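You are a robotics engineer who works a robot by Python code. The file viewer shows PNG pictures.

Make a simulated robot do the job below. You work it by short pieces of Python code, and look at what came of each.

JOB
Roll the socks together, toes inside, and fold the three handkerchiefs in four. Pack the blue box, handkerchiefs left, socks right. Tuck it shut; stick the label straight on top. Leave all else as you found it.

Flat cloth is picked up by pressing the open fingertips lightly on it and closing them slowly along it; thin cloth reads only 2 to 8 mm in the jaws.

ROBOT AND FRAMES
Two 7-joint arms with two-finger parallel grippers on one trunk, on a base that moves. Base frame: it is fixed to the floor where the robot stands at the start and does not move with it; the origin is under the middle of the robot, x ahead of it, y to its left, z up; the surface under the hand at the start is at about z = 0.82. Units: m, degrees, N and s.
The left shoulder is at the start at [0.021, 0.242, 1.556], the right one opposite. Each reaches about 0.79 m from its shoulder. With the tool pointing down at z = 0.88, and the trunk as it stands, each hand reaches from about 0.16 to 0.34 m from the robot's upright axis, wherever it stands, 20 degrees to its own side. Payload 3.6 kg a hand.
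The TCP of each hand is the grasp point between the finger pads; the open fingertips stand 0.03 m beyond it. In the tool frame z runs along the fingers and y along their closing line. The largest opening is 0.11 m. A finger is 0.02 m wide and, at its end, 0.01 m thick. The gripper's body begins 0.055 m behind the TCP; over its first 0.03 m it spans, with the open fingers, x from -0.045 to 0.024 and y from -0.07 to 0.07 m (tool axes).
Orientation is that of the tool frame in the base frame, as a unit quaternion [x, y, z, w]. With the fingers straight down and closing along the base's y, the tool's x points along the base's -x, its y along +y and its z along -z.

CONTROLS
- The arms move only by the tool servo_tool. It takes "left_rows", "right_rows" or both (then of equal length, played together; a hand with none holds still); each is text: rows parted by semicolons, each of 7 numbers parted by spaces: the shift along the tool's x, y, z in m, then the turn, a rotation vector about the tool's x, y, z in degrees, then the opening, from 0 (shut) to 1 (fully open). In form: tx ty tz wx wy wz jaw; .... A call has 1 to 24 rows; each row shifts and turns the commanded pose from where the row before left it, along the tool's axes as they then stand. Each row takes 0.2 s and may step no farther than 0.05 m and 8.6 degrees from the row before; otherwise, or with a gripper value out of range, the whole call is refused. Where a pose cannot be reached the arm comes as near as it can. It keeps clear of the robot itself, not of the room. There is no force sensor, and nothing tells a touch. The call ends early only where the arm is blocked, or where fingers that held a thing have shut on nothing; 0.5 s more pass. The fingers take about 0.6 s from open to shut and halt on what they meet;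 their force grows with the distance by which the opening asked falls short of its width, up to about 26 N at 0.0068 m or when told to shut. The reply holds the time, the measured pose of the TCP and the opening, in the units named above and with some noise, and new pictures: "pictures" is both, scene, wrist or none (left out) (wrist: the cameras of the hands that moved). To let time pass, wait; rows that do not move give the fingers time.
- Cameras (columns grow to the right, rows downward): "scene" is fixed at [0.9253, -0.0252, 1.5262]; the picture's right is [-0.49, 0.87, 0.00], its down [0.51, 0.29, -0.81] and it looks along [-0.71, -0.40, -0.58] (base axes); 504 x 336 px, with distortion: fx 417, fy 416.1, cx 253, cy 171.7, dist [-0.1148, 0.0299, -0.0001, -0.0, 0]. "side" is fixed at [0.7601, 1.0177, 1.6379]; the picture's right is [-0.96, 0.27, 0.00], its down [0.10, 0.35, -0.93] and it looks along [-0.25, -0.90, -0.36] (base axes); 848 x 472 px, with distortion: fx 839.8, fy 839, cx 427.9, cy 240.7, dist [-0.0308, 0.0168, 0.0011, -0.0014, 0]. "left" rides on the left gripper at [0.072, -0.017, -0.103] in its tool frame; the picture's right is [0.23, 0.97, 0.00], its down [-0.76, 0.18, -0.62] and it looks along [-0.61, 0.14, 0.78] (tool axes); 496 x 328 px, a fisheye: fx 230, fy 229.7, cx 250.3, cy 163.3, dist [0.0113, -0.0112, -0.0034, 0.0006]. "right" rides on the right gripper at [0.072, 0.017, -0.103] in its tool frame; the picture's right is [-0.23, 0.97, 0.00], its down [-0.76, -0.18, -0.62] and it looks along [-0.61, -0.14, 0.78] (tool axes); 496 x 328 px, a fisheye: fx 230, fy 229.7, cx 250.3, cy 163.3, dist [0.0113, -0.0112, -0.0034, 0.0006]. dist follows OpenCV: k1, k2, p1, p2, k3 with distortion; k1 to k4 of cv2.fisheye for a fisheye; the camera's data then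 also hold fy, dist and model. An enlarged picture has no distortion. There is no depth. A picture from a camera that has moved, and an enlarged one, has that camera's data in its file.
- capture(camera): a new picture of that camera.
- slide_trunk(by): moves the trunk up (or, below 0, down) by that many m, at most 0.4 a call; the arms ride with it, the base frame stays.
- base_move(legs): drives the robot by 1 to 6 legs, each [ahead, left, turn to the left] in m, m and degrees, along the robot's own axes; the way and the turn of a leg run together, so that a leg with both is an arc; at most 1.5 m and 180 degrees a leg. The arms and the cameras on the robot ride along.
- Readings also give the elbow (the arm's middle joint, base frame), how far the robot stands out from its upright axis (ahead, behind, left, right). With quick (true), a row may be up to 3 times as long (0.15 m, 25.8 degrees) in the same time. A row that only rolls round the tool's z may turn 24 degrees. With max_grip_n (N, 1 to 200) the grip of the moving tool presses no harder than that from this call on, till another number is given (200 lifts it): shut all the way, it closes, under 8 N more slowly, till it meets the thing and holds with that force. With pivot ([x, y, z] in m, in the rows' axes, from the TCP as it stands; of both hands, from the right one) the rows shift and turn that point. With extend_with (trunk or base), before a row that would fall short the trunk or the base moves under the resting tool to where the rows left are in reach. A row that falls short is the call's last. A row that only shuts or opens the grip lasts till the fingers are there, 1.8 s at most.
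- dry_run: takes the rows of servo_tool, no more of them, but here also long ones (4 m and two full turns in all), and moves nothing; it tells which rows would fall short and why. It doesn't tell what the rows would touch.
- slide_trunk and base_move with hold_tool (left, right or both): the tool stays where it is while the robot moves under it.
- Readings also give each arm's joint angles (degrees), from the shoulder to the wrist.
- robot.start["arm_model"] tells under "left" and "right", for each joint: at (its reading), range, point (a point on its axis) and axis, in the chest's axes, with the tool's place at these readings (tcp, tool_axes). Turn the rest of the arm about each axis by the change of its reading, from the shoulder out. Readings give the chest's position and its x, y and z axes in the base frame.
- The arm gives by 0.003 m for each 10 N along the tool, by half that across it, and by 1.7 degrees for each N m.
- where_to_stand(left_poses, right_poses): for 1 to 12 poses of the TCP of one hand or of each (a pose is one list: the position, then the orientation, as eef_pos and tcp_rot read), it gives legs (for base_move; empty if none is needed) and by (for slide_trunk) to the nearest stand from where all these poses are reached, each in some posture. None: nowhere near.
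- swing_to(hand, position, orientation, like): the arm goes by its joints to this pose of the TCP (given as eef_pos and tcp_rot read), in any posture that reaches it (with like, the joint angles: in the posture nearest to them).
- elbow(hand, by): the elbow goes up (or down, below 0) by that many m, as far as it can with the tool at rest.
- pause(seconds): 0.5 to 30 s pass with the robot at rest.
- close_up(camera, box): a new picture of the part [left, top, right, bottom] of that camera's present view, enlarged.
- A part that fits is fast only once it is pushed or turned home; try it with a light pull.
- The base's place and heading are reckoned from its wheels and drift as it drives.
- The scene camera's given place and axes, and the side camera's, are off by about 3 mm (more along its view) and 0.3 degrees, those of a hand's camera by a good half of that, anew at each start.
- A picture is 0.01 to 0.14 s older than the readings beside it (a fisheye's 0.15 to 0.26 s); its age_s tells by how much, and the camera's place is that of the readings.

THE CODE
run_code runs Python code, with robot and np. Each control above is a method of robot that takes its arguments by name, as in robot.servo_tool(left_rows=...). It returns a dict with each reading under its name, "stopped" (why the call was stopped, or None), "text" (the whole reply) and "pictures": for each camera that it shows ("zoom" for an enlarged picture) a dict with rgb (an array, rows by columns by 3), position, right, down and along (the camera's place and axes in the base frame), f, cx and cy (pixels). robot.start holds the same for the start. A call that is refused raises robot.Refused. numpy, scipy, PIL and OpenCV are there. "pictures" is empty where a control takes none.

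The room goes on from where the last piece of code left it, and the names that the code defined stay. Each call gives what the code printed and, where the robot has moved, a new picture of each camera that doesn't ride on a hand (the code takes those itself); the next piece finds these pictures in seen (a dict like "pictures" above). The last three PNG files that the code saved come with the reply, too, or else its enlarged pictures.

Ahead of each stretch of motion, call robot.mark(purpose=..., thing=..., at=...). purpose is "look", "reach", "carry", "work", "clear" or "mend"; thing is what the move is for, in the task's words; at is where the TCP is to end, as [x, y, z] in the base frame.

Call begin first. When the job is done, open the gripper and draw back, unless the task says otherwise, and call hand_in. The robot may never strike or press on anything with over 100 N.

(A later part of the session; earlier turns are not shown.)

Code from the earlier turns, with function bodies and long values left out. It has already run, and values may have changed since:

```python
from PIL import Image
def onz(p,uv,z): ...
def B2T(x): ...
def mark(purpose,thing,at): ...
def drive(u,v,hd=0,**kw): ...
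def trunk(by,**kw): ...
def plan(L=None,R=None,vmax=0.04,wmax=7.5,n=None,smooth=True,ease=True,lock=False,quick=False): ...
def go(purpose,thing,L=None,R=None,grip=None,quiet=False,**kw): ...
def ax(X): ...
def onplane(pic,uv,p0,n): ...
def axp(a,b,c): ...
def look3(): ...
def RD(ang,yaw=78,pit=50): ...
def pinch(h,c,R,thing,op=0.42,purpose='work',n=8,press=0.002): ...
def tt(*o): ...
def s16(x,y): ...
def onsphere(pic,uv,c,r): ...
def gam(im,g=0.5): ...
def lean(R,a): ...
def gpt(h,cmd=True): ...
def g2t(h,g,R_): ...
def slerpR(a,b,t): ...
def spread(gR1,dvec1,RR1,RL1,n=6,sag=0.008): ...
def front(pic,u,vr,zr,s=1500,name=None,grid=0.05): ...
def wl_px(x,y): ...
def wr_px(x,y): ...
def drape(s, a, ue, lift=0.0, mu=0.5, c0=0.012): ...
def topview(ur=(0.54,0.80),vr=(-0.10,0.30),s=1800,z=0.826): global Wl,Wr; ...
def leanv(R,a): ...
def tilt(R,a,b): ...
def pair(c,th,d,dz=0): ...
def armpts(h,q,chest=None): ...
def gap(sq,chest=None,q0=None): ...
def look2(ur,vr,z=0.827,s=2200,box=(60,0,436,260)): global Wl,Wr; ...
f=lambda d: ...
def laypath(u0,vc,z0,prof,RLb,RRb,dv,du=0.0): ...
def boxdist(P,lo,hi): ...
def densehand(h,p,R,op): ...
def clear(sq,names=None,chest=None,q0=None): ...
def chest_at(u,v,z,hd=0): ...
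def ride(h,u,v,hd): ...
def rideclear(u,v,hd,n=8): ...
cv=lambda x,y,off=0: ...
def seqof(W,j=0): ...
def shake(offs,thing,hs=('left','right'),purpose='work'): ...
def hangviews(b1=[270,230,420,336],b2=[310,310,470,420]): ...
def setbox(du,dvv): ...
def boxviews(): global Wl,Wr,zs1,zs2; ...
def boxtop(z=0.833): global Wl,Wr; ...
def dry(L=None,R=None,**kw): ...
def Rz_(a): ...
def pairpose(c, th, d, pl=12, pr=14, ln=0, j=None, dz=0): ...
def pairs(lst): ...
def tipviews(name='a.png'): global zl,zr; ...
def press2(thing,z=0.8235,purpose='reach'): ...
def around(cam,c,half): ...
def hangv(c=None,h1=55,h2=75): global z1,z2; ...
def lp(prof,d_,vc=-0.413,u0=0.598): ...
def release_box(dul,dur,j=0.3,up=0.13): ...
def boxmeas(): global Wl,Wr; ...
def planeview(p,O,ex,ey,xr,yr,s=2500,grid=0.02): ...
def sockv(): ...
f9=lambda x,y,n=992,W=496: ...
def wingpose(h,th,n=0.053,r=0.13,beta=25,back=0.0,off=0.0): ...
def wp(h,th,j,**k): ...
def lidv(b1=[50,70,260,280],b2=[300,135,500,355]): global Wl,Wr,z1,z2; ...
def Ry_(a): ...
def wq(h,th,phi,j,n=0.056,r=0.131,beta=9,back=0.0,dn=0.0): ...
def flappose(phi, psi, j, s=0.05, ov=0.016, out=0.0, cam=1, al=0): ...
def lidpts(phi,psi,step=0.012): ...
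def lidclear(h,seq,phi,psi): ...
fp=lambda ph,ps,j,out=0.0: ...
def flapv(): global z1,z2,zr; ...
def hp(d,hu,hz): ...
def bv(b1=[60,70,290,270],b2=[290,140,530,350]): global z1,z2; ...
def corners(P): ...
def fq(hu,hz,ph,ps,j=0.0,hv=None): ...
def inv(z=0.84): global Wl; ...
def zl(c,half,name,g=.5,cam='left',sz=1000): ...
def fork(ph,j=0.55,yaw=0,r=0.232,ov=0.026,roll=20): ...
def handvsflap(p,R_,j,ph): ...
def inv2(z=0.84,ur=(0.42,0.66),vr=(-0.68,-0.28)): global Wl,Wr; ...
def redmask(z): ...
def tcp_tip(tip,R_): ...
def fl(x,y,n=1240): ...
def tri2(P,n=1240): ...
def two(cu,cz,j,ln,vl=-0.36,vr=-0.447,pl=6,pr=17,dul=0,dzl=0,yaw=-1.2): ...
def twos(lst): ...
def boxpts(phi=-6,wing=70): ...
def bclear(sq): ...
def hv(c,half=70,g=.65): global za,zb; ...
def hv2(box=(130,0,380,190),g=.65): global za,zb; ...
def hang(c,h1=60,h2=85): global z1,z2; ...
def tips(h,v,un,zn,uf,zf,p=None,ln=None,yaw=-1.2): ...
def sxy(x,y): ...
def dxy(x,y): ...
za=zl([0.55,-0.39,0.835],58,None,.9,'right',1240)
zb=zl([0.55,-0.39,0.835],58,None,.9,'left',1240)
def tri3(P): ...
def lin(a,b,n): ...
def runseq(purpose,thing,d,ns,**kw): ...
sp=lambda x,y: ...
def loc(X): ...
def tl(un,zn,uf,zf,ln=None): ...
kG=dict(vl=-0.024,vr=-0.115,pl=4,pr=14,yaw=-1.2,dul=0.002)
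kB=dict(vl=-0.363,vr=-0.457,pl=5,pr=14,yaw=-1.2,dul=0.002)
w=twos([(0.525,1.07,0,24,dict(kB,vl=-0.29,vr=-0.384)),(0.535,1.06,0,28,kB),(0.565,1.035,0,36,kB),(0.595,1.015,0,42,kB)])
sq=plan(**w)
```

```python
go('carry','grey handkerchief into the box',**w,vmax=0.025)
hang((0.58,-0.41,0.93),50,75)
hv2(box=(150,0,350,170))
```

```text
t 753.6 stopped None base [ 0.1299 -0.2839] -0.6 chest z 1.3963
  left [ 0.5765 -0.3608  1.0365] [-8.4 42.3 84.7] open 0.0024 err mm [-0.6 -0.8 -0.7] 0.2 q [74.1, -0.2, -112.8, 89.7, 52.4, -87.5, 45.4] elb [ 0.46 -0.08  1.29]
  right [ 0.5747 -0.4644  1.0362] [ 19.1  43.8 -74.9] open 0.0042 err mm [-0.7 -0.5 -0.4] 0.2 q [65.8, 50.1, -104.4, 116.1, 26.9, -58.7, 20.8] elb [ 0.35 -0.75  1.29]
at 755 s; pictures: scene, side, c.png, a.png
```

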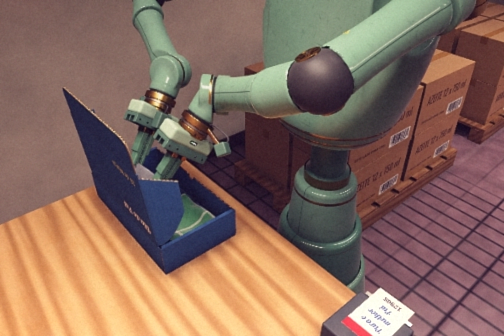

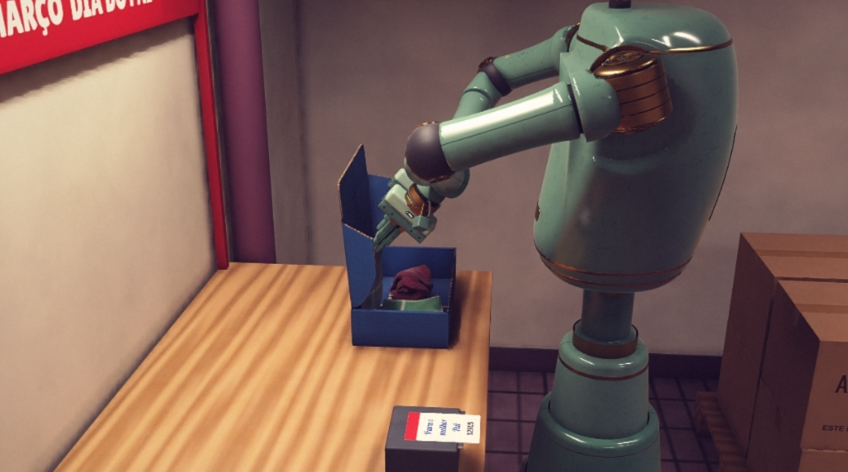

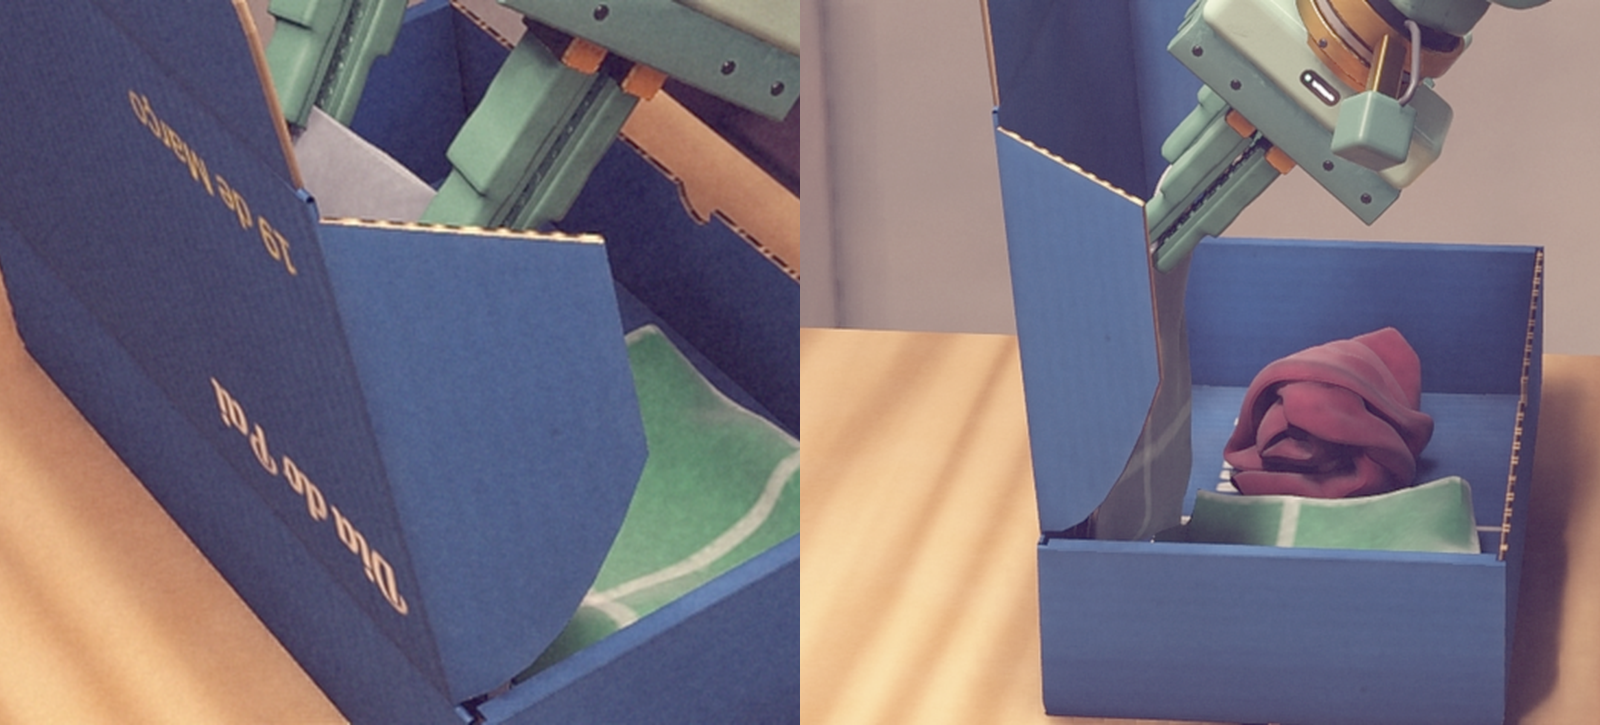

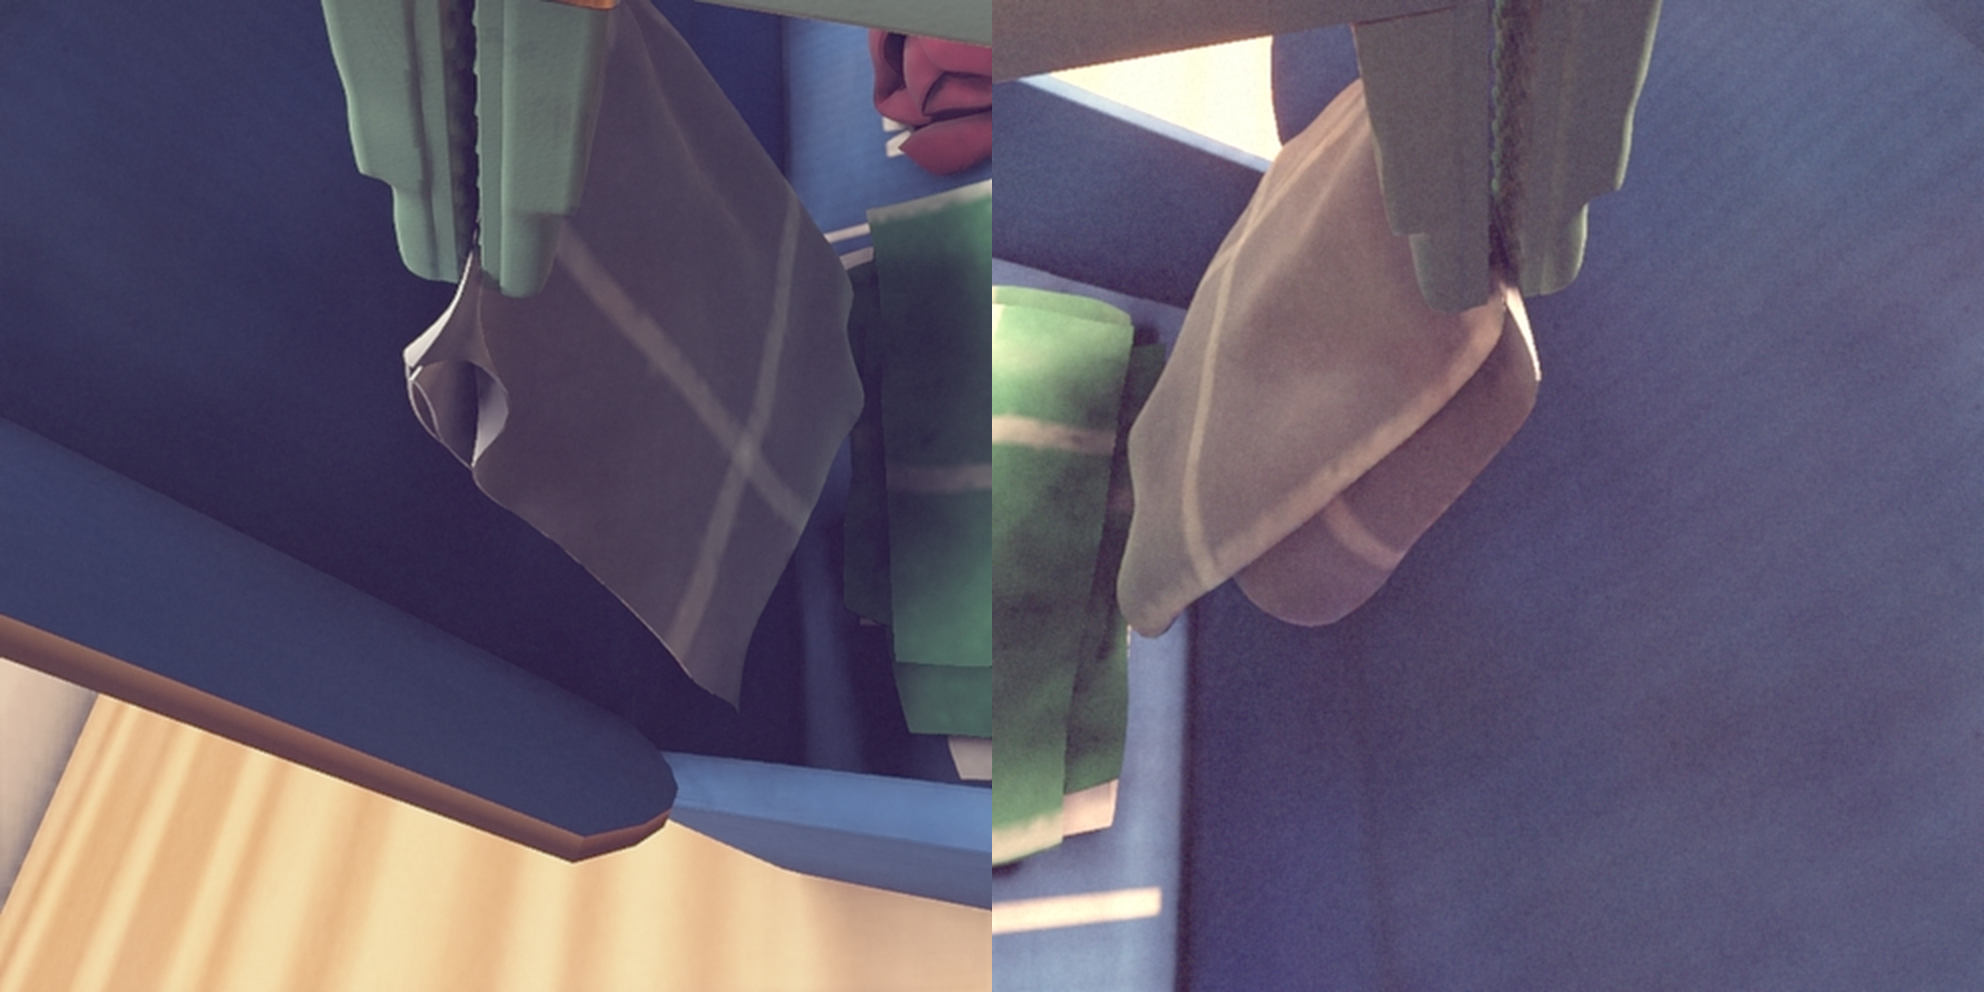

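```python
tri3({'br':((850,292),(1150,637)),'bulge':((862,400),(1130,450)),'gcorner':((870,212),(1058,850))})
for z in (0.865,0.875,0.885): print(z,np.round(B2T(onz(zb,fl(738,710,992),z)),3),np.round(B2T(onz(za,fl(1150-992,637,992),z)),3),np.round(B2T(onz(za,fl(1310-992,625,992),z)),3))
print('green',[np.round(B2T(onz(za,fl(x-992,y,992),0.838)),3) for x,y in [(1130,325),(1165,345),(1120,780),(1060,850)]])
```

```text
br [ 0.6033 -0.4512  0.8614] [0.0037, 0.0037]
bulge [ 0.5943 -0.4069  0.8712] [0.0001, 0.0001]
gcorner [ 0.5944 -0.4891  0.8505] [0.0001, 0.0001]
0.865 [ 0.635 -0.333  0.865] [ 0.606 -0.452  0.865] [ 0.652 -0.447  0.865]
0.875 [ 0.629 -0.33   0.875] [ 0.601 -0.457  0.875] [ 0.646 -0.452  0.875]
0.885 [ 0.624 -0.328  0.885] [ 0.597 -0.462  0.885] [ 0.639 -0.457  0.885]
green [array([ 0.604, -0.334,  0.838]), array([ 0.618, -0.339,  0.838]), array([ 0.612, -0.473,  0.838]), array([ 0.6  , -0.485,  0.838])]
at 755 s; pictures: none, as the robot has not moved
```

```python
w=twos([(0.600,0.987,0,44,kB),(0.590,0.968,0,42,kB),(0.568,0.954,0,38,kB),(0.542,0.937,0,31,kB)])
sq=plan(**w);bclear(sq)
go('carry','grey handkerchief into the box',**w,vmax=0.012)
hv2(box=(130,0,370,190))
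z=around('side',(0.55,-0.42,0.89),70);Image.fromarray(gam(z['rgb'],.7)).resize((1295,725),Image.LANCZOS).save('b.png')
```

```text
left [0.048 0.042 0.04  0.046 0.049]
right [0.048 0.041 0.052 0.069 0.068]
t 756.9 stopped None base [ 0.1299 -0.2839] -0.6 chest z 1.3972
  left [ 0.5281 -0.3603  0.9623] [-11.   31.2  81.6] open 0.0024 err mm [-0.6 -0.3 -0.3] 0.2 q [66.7, -1.6, -115.2, 84.6, 54.1, -80.1, 41.8] elb [ 0.44 -0.08  1.26]
  right [ 0.5265 -0.4644  0.9618] [ 24.6  33.6 -68. ] open 0.0042 err mm [-0.4 -0.5 -0.2] 0.2 q [59.6, 47.8, -107.3, 110.9, 29.3, -54.0, 19.2] elb [ 0.35 -0.74  1.27]
at 757 s; pictures: scene, side, a.png, b.png
```

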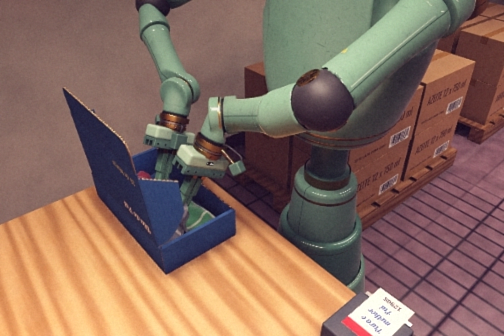

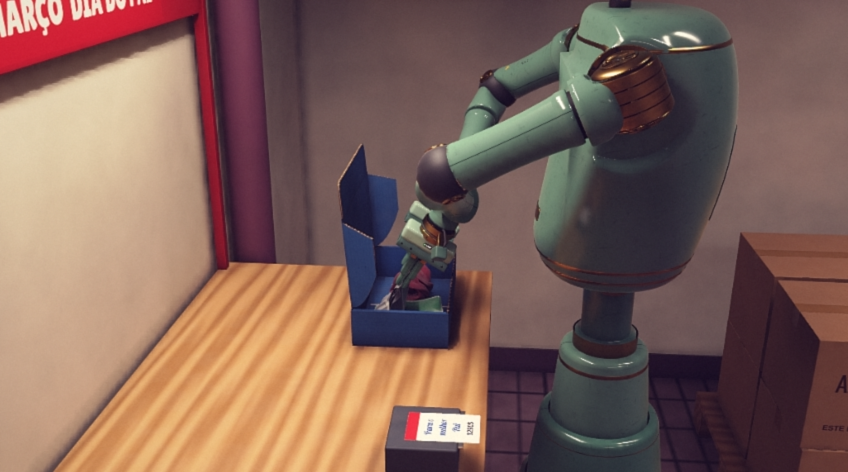

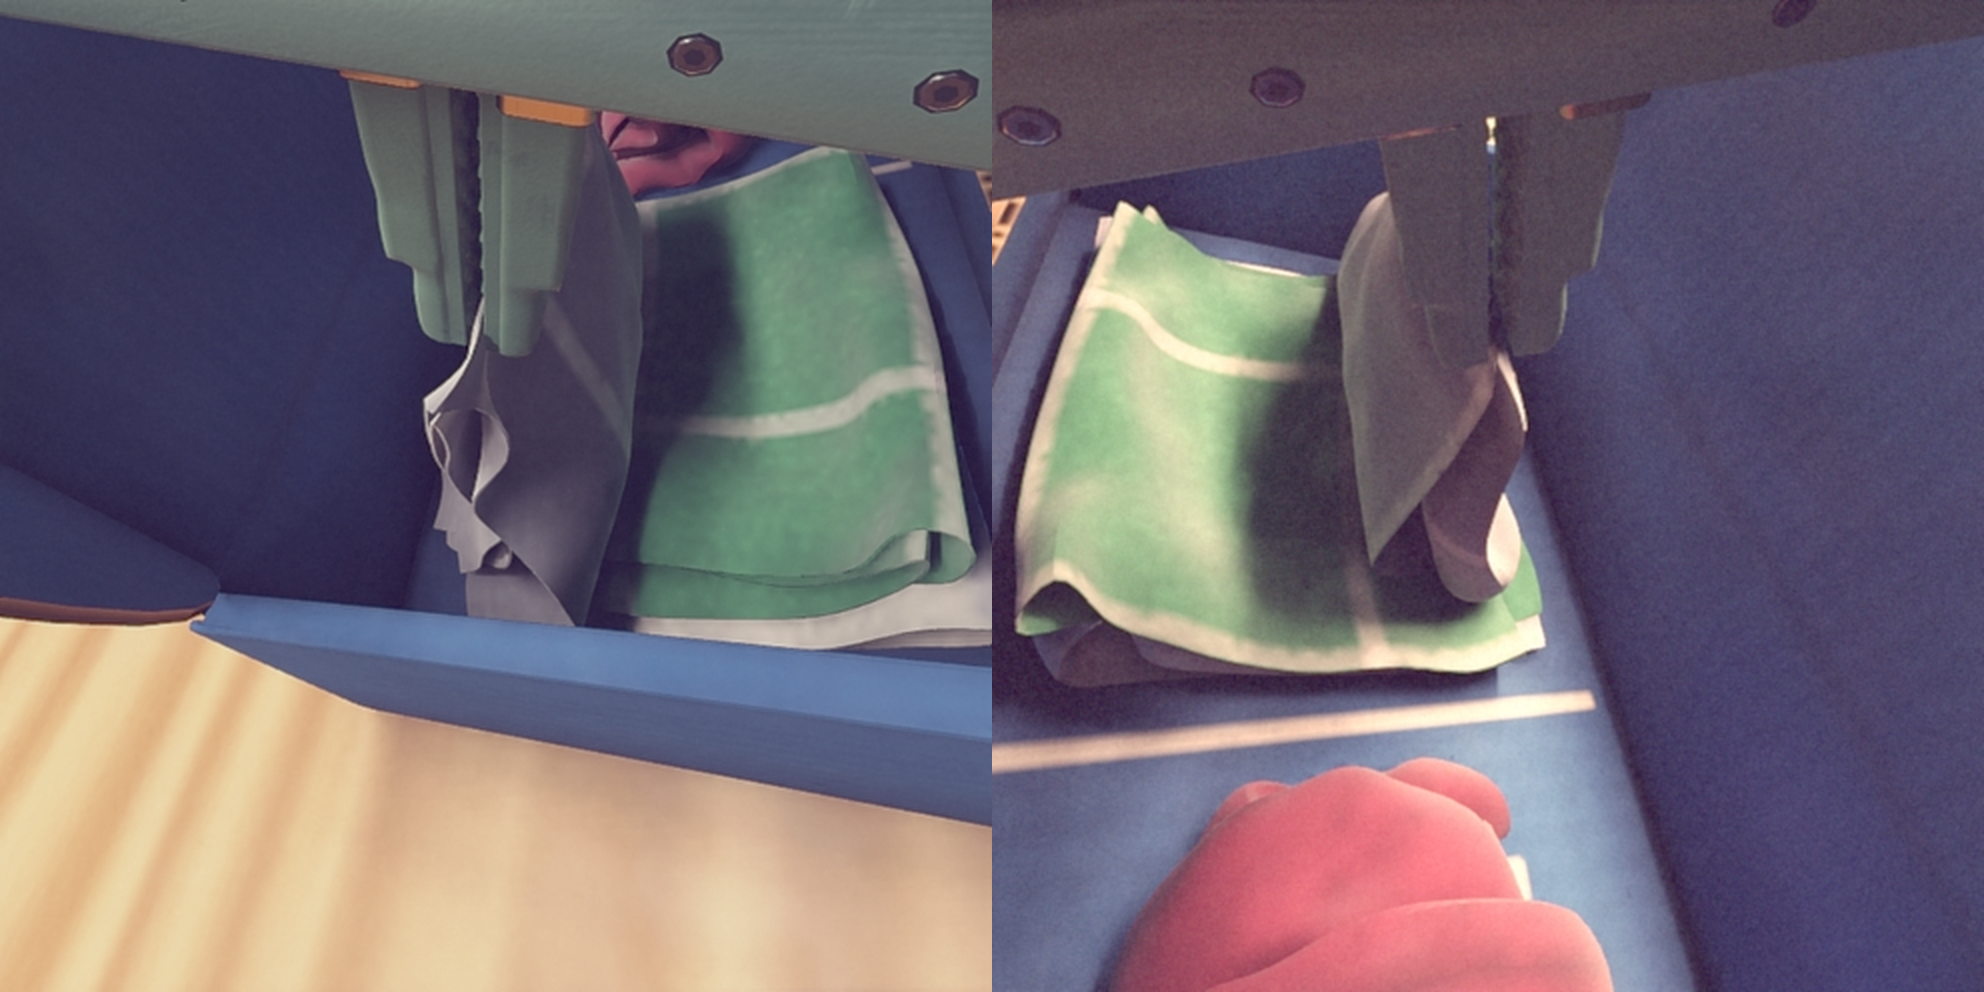

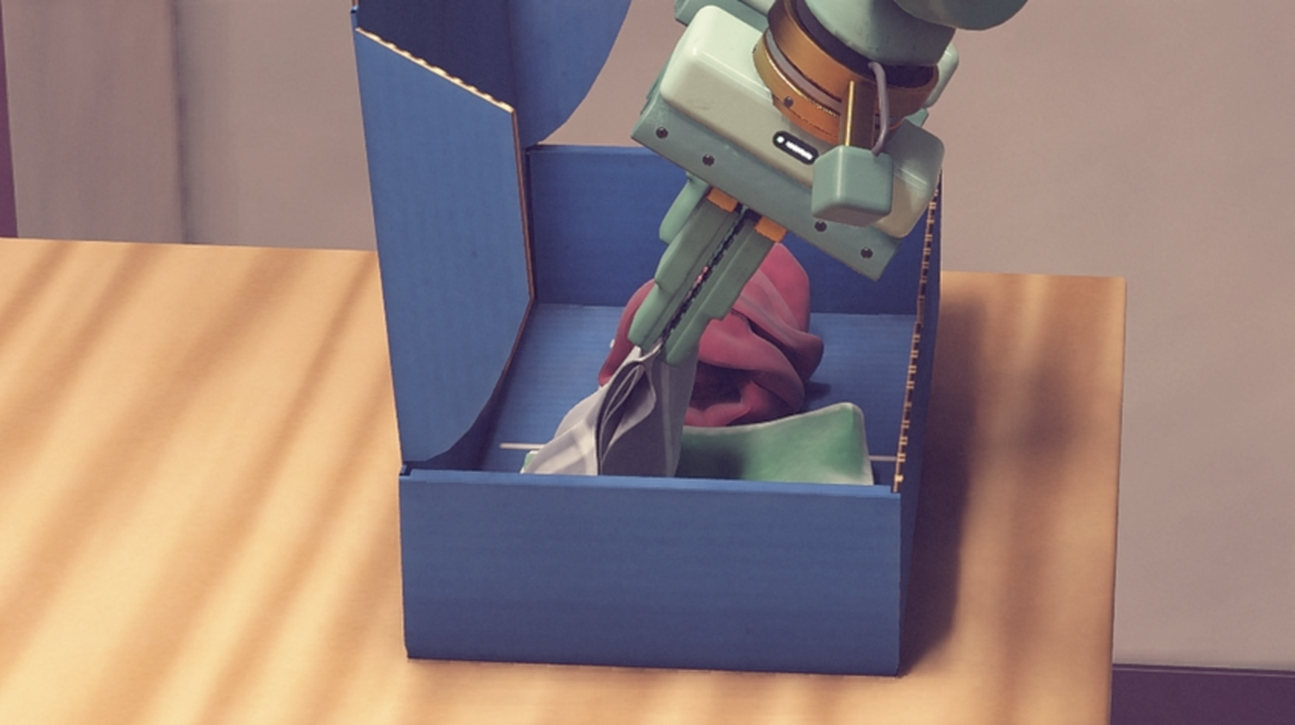

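```python
w=twos([(0.517,0.915,0,24,kB),(0.497,0.892,0,18,kB)])
sq=plan(**w);bclear(sq)
go('carry','grey handkerchief into the box',**w,vmax=0.012)
inv2(z=0.848)
z=around('side',(0.55,-0.42,0.89),70);Image.fromarray(gam(z['rgb'],.7)).resize((1295,725),Image.LANCZOS).save('a.png')
```

```text
left [0.049 0.045 0.04  0.029]
right [0.068 0.065 0.047 0.029]
t 758.8 stopped None base [ 0.1299 -0.2839] -0.6 chest z 1.3968
  left [ 0.4894 -0.3605  0.9203] [-16.5  18.6  75.6] open 0.0024 err mm [-0.4 -0.4 -0.1] 0.3 q [63.0, -2.6, -115.3, 79.7, 63.1, -73.1, 33.2] elb [ 0.43 -0.09  1.24]
  right [ 0.4873 -0.4646  0.9196] [ 37.9  22.5 -53.1] open 0.0042 err mm [-0.6 -0.5 -0.1] 0.2 q [61.2, 44.9, -113.2, 106.5, 42.1, -48.6, 13.5] elb [ 0.36 -0.73  1.27]
at 759 s; pictures: scene, side, c.png, b.png, a.png
```

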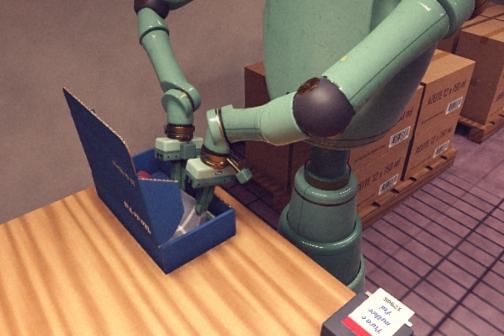

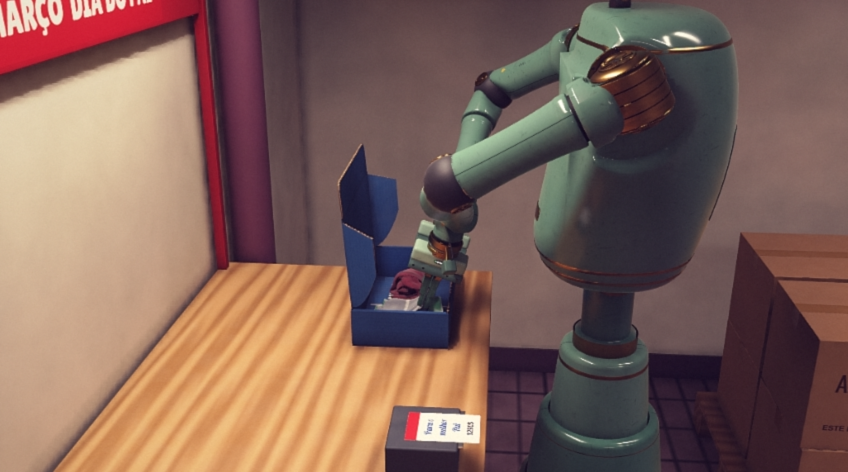

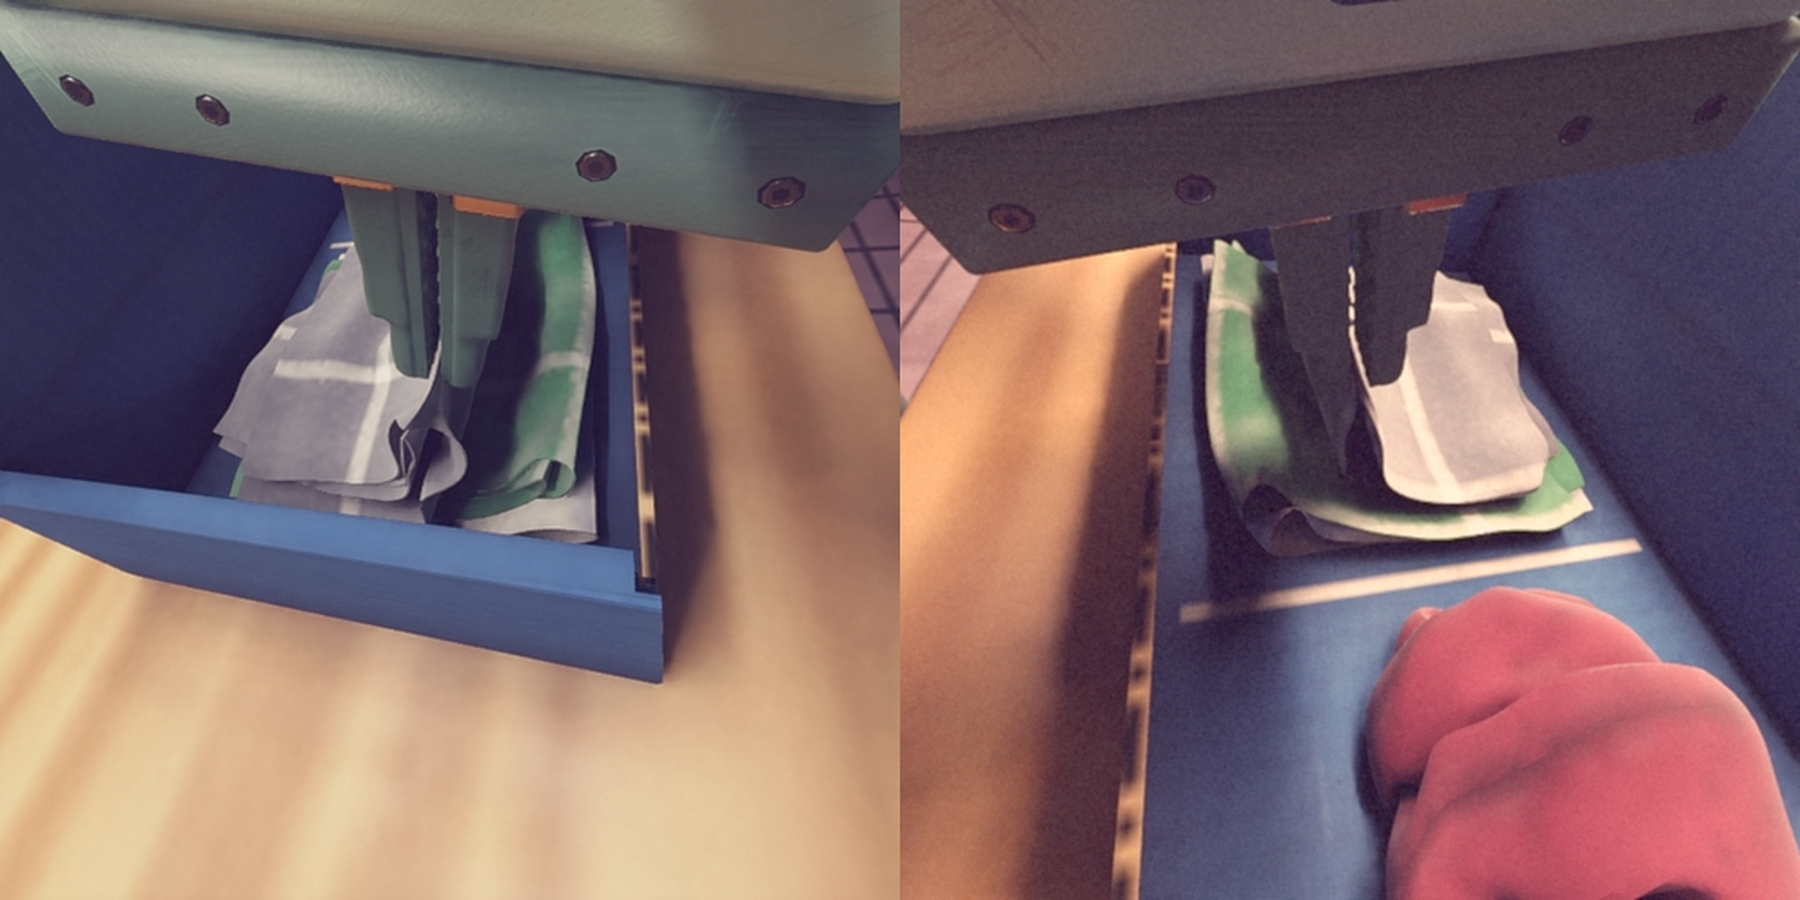

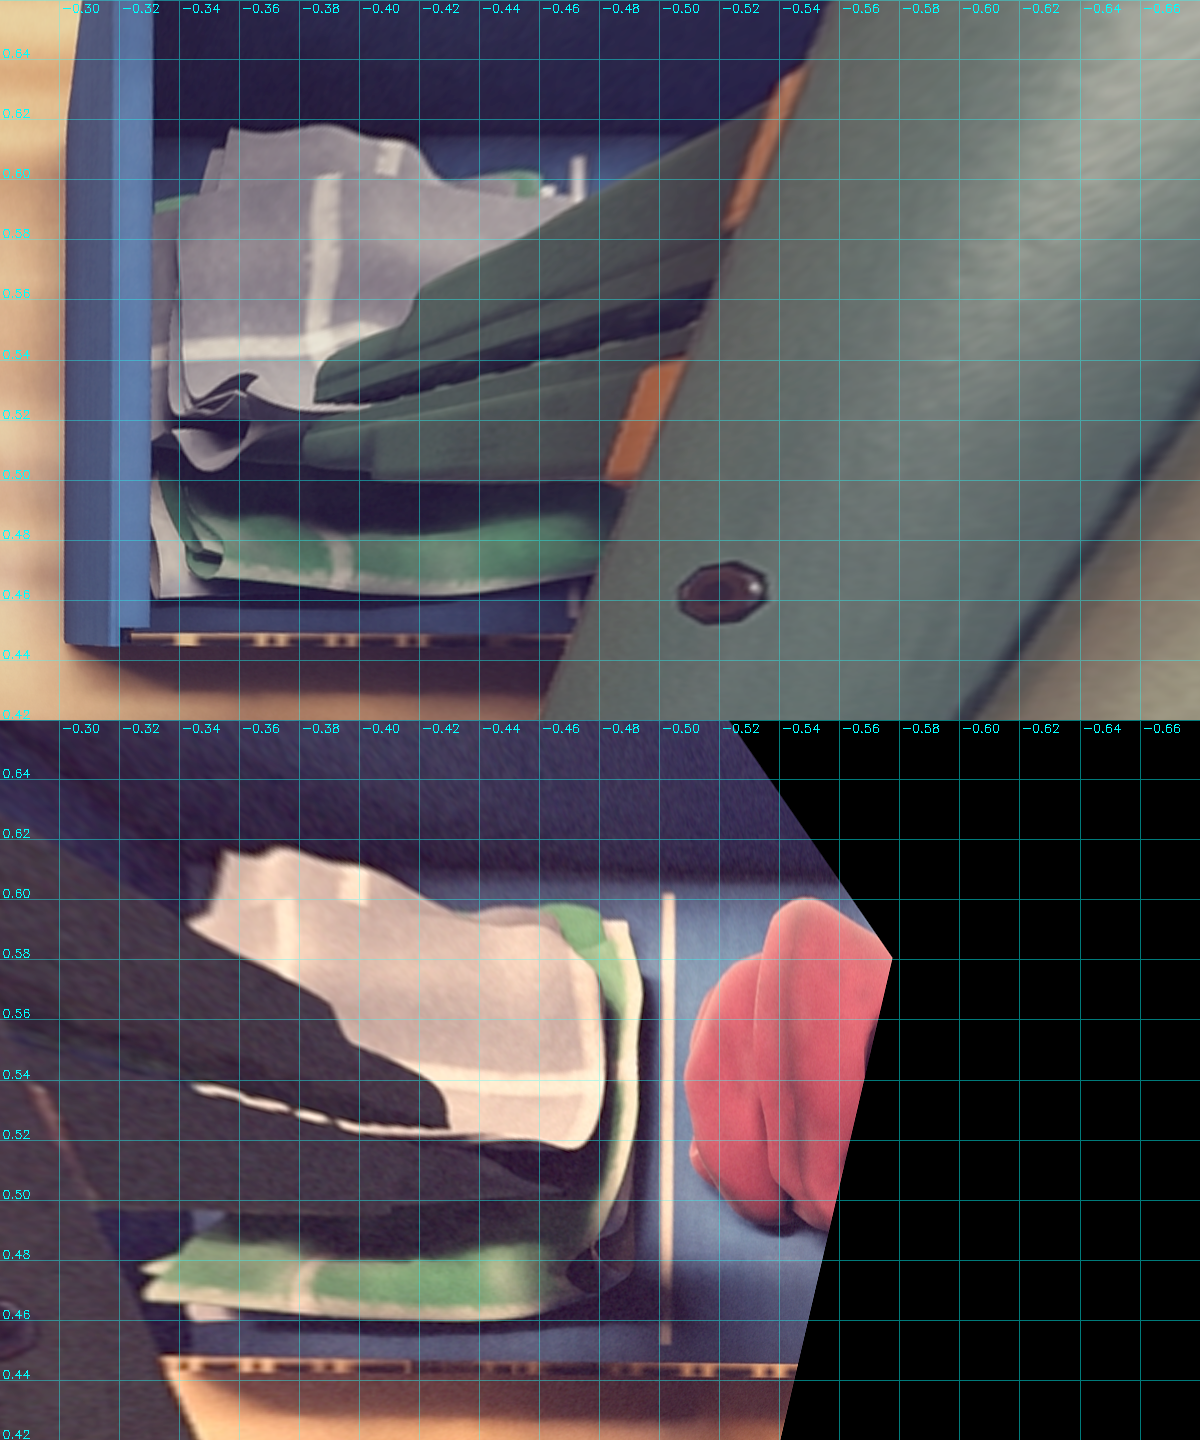

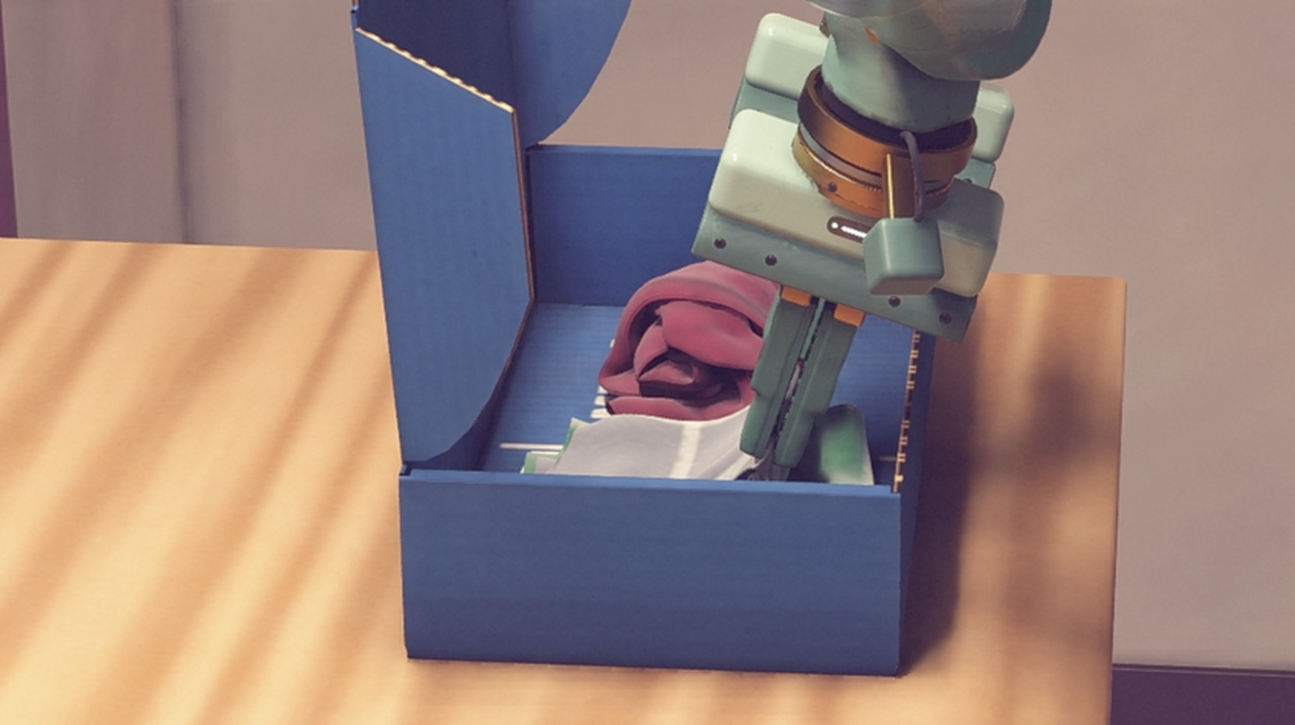

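```python
w1=twos([(0.486,0.882,0,14,kB),(0.479,0.872,0,10,kB)]);w2=twos([(0.489,0.876,0.27,10,kB)]);w3=twos([(0.488,0.91,0.27,10,kB),(0.485,0.975,0.33,8,kB)])
bclear({'left':w1['L']+w2['L']+w3['L'],'right':w1['R']+w2['R']+w3['R']})
go('carry','grey handkerchief into the box',**w1,vmax=0.01)
go('clear','grey handkerchief',**w2,n=3)
go('clear','grey handkerchief',**w3,vmax=0.022)
inv2(z=0.850)
z=around('side',(0.55,-0.42,0.89),70);Image.fromarray(gam(z['rgb'],.7)).resize((1295,725),Image.LANCZOS).save('a.png')
```

```text
left [0.018 0.011 0.007 0.017 0.061]
right [0.017 0.011 0.007 0.016 0.072]
t 760.0 stopped None base [ 0.1299 -0.2839] -0.6 chest z 1.3968
  left [ 0.4753 -0.3606  0.9012] [-28.6  11.   63. ] open 0.0024 err mm [-0.6 -0.3 -0.2] 0.2 q [60.8, -3.0, -113.9, 74.7, 70.8, -69.2, 24.2] elb [ 0.42 -0.09  1.23]
  right [ 0.4743 -0.4642  0.9015] [ 54.2  17.  -35.8] open 0.0042 err mm [ 0.5 -0.   0.8] 0.2 q [63.4, 42.1, -117.0, 102.2, 54.1, -44.6, 6.3] elb [ 0.37 -0.72  1.27]
t 760.9 stopped None base [ 0.1299 -0.2839] -0.6 chest z 1.3968
  left [ 0.4852 -0.3604  0.9056] [-26.9  11.   64.9] open 0.0294 err mm [-0.6 -0.1  0.2] 0.3 q [61.5, -3.2, -113.3, 73.6, 71.9, -69.5, 22.7] elb [ 0.43 -0.09  1.23]
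  right [ 0.4837 -0.465   0.9046] [ 54.5  17.  -35.3] open 0.0302 err mm [-0.1 -0.9 -0.1] 0.3 q [64.7, 41.6, -117.2, 101.0, 56.6, -44.0, 4.4] elb [ 0.37 -0.72  1.27]
t 762.7 stopped None base [ 0.1299 -0.2838] -0.6 chest z 1.3964
  left [ 0.482  -0.3603  1.0043] [-33.2   9.6  58.6] open 0.0354 err mm [-0.9  0.  -0.3] 0.3 q [73.8, 0.8, -109.4, 90.4, 84.6, -79.6, 30.5] elb [ 0.46 -0.07  1.29]
  right [ 0.4807 -0.465   1.0035] [ 58.9  16.1 -30.8] open 0.0355 err mm [-0.1 -0.9 -0.3] 0.2 q [79.1, 48.3, -118.4, 117.3, 70.2, -54.4, 6.4] elb [ 0.37 -0.75  1.33]
at 763 s; pictures: scene, side, c.png, b.png, a.png
```

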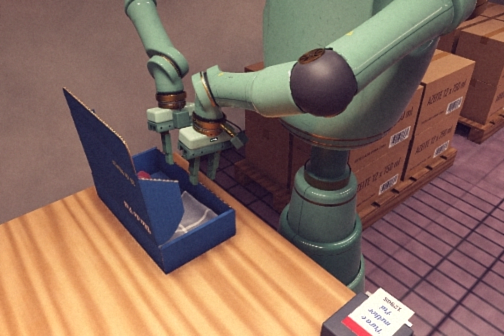

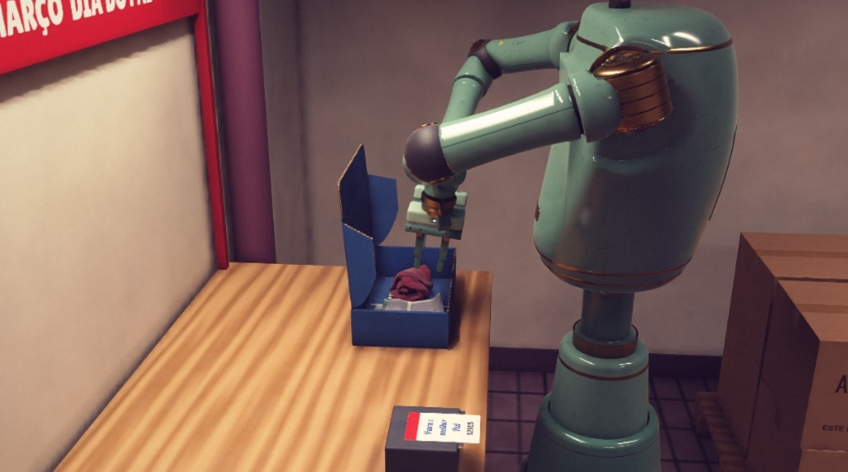

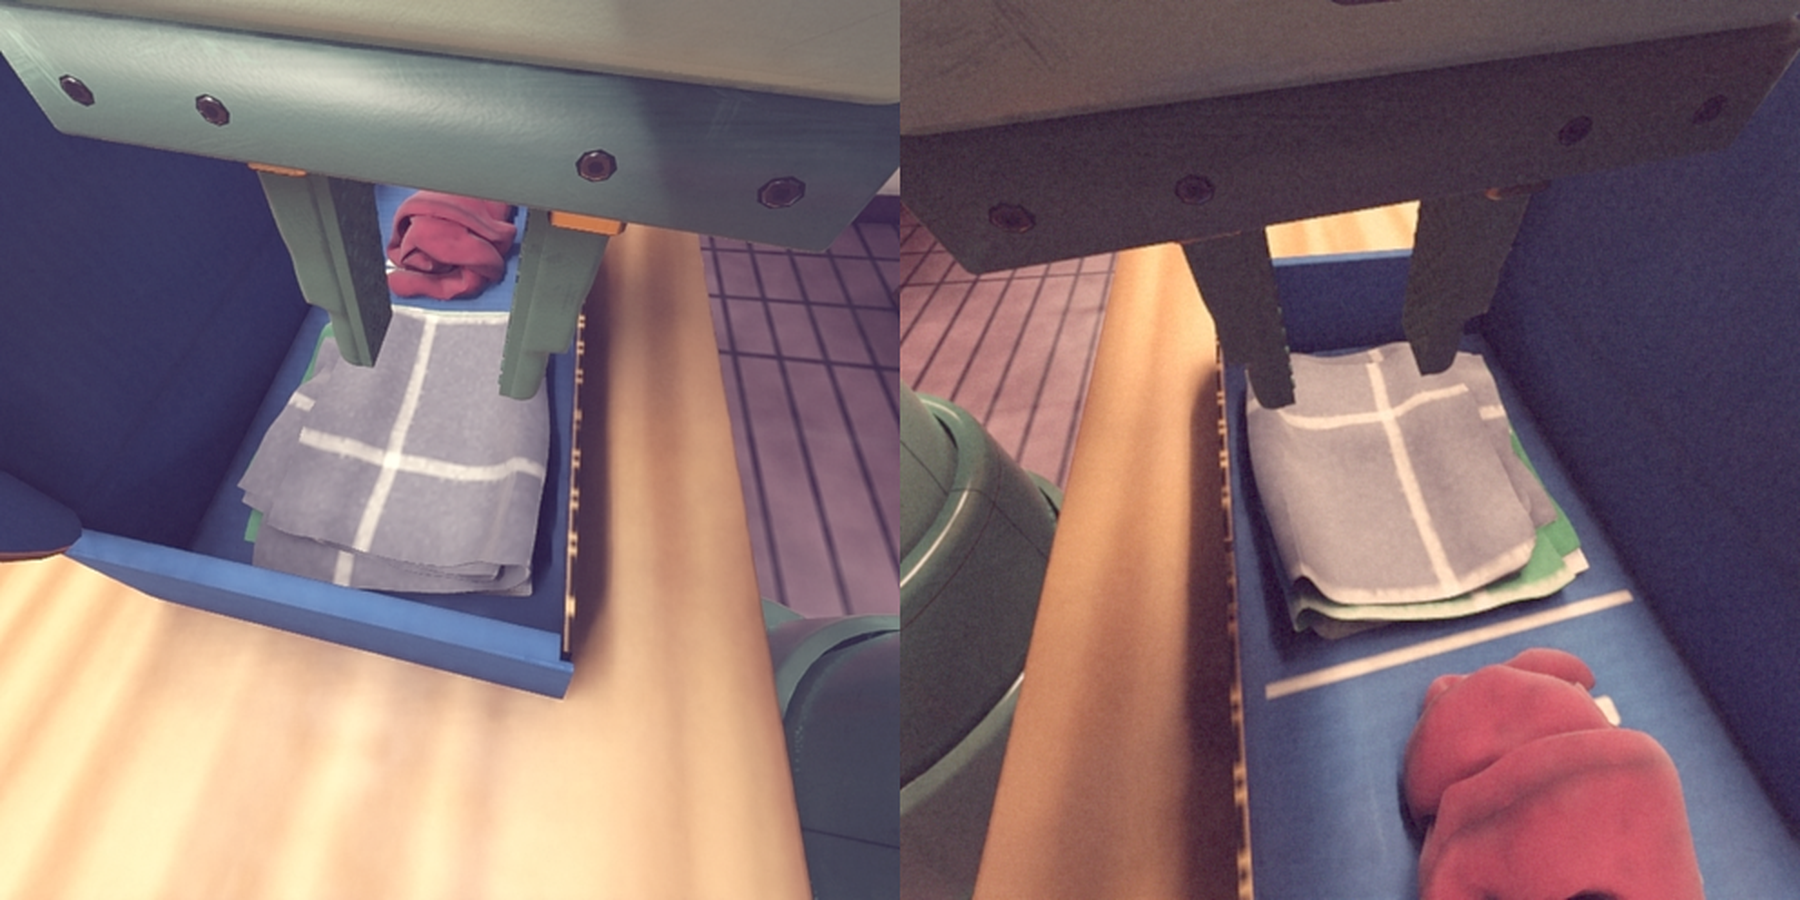

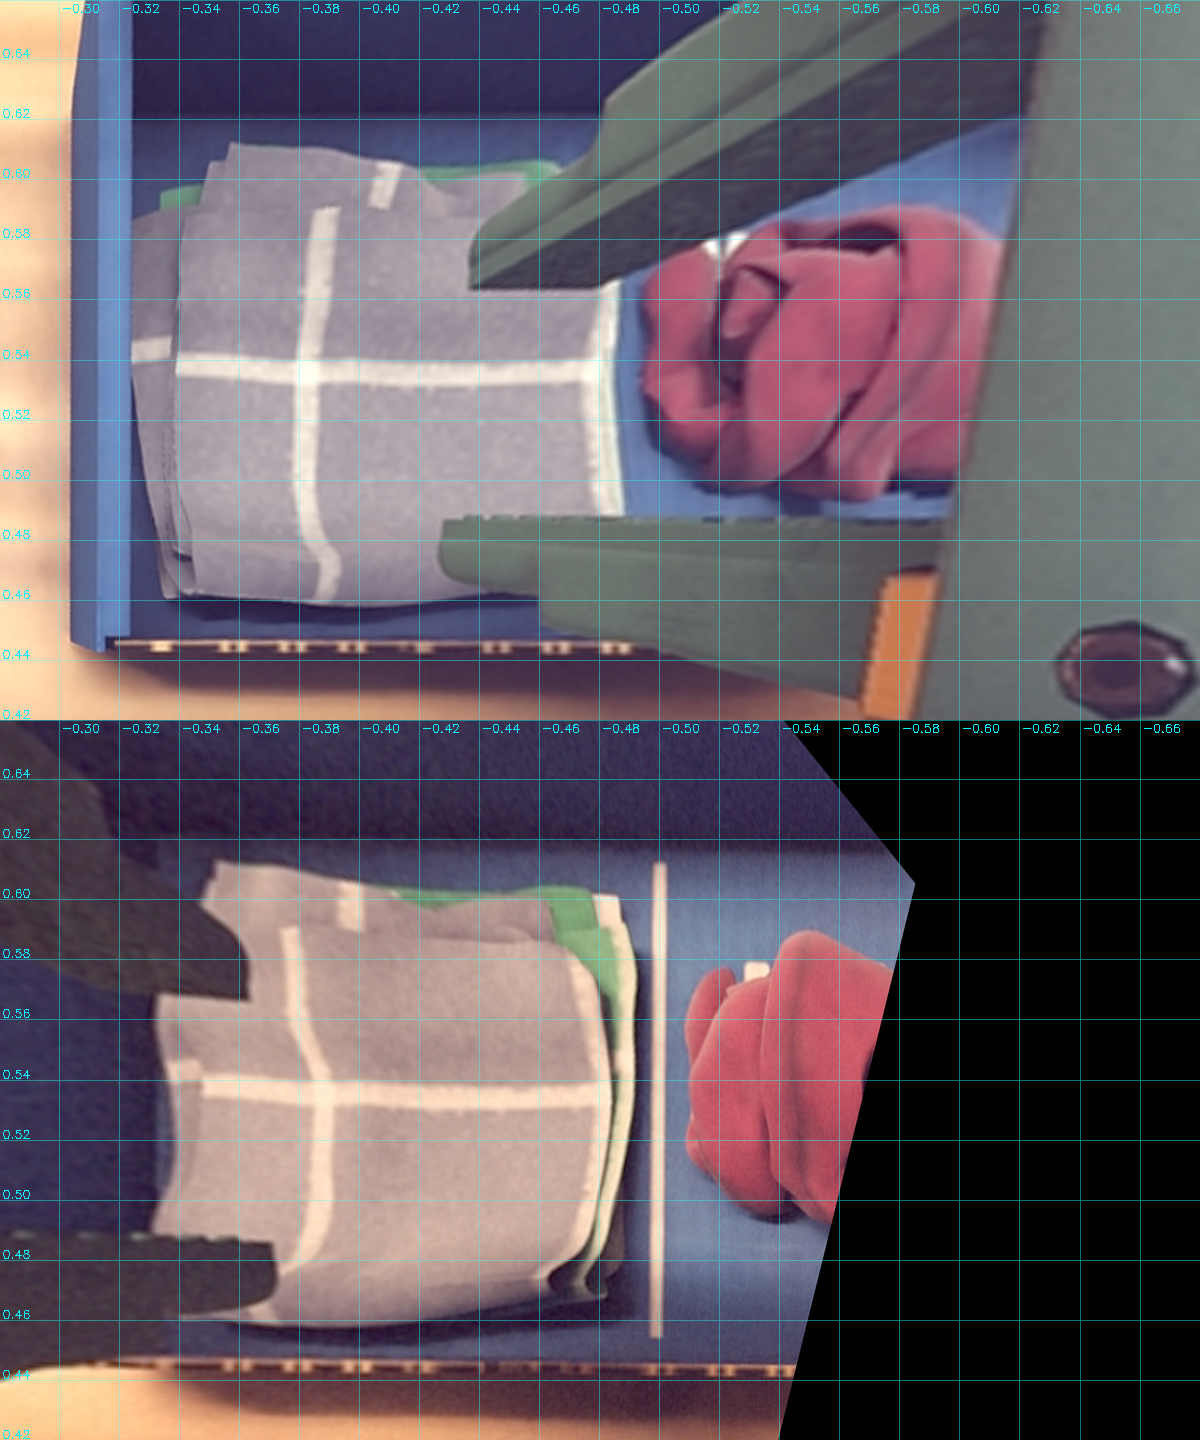

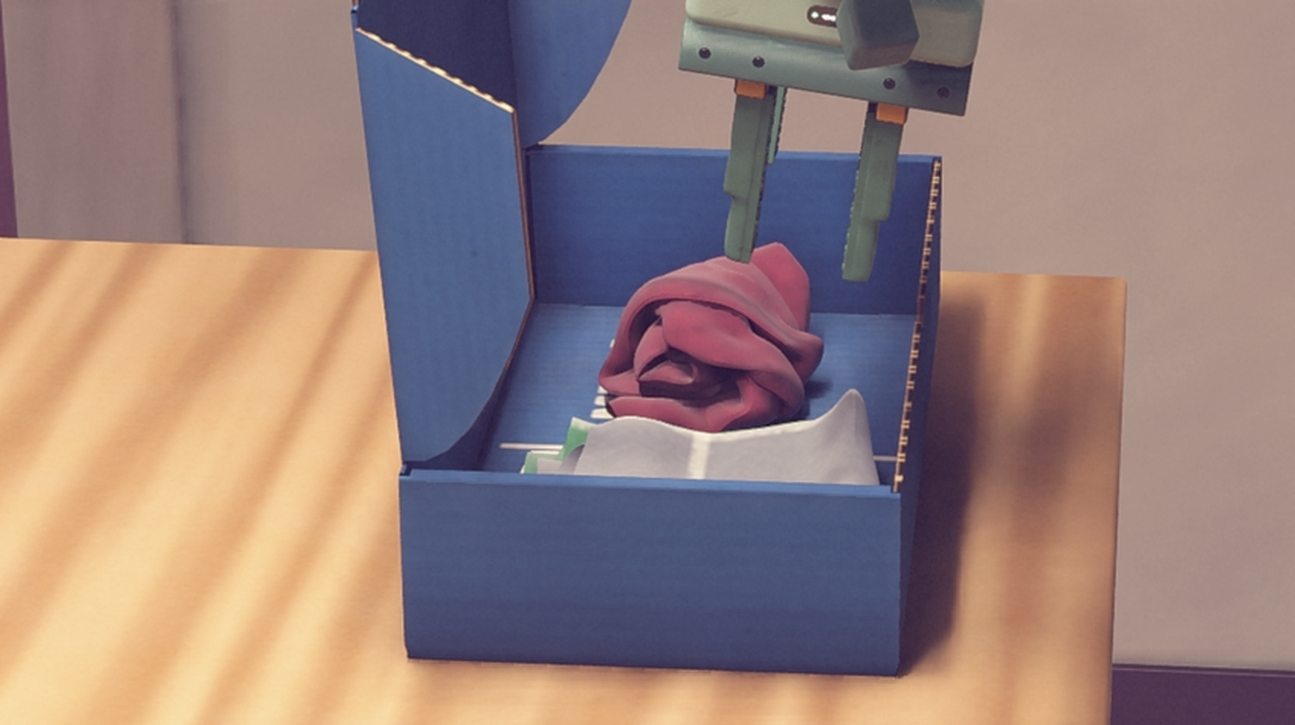

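```python
zL=zl((0.585,-0.385,0.845),42,'a.png',g=.75,cam='left',sz=1200)
zR=zl((0.585,-0.42,0.845),48,'b.png',g=.75,cam='right',sz=1200)
zS=zl((0.53,-0.40,0.86),40,'c.png',g=.75,cam='scene',sz=1200)
```

```text
at 763 s; pictures: a.png, b.png, c.png
```

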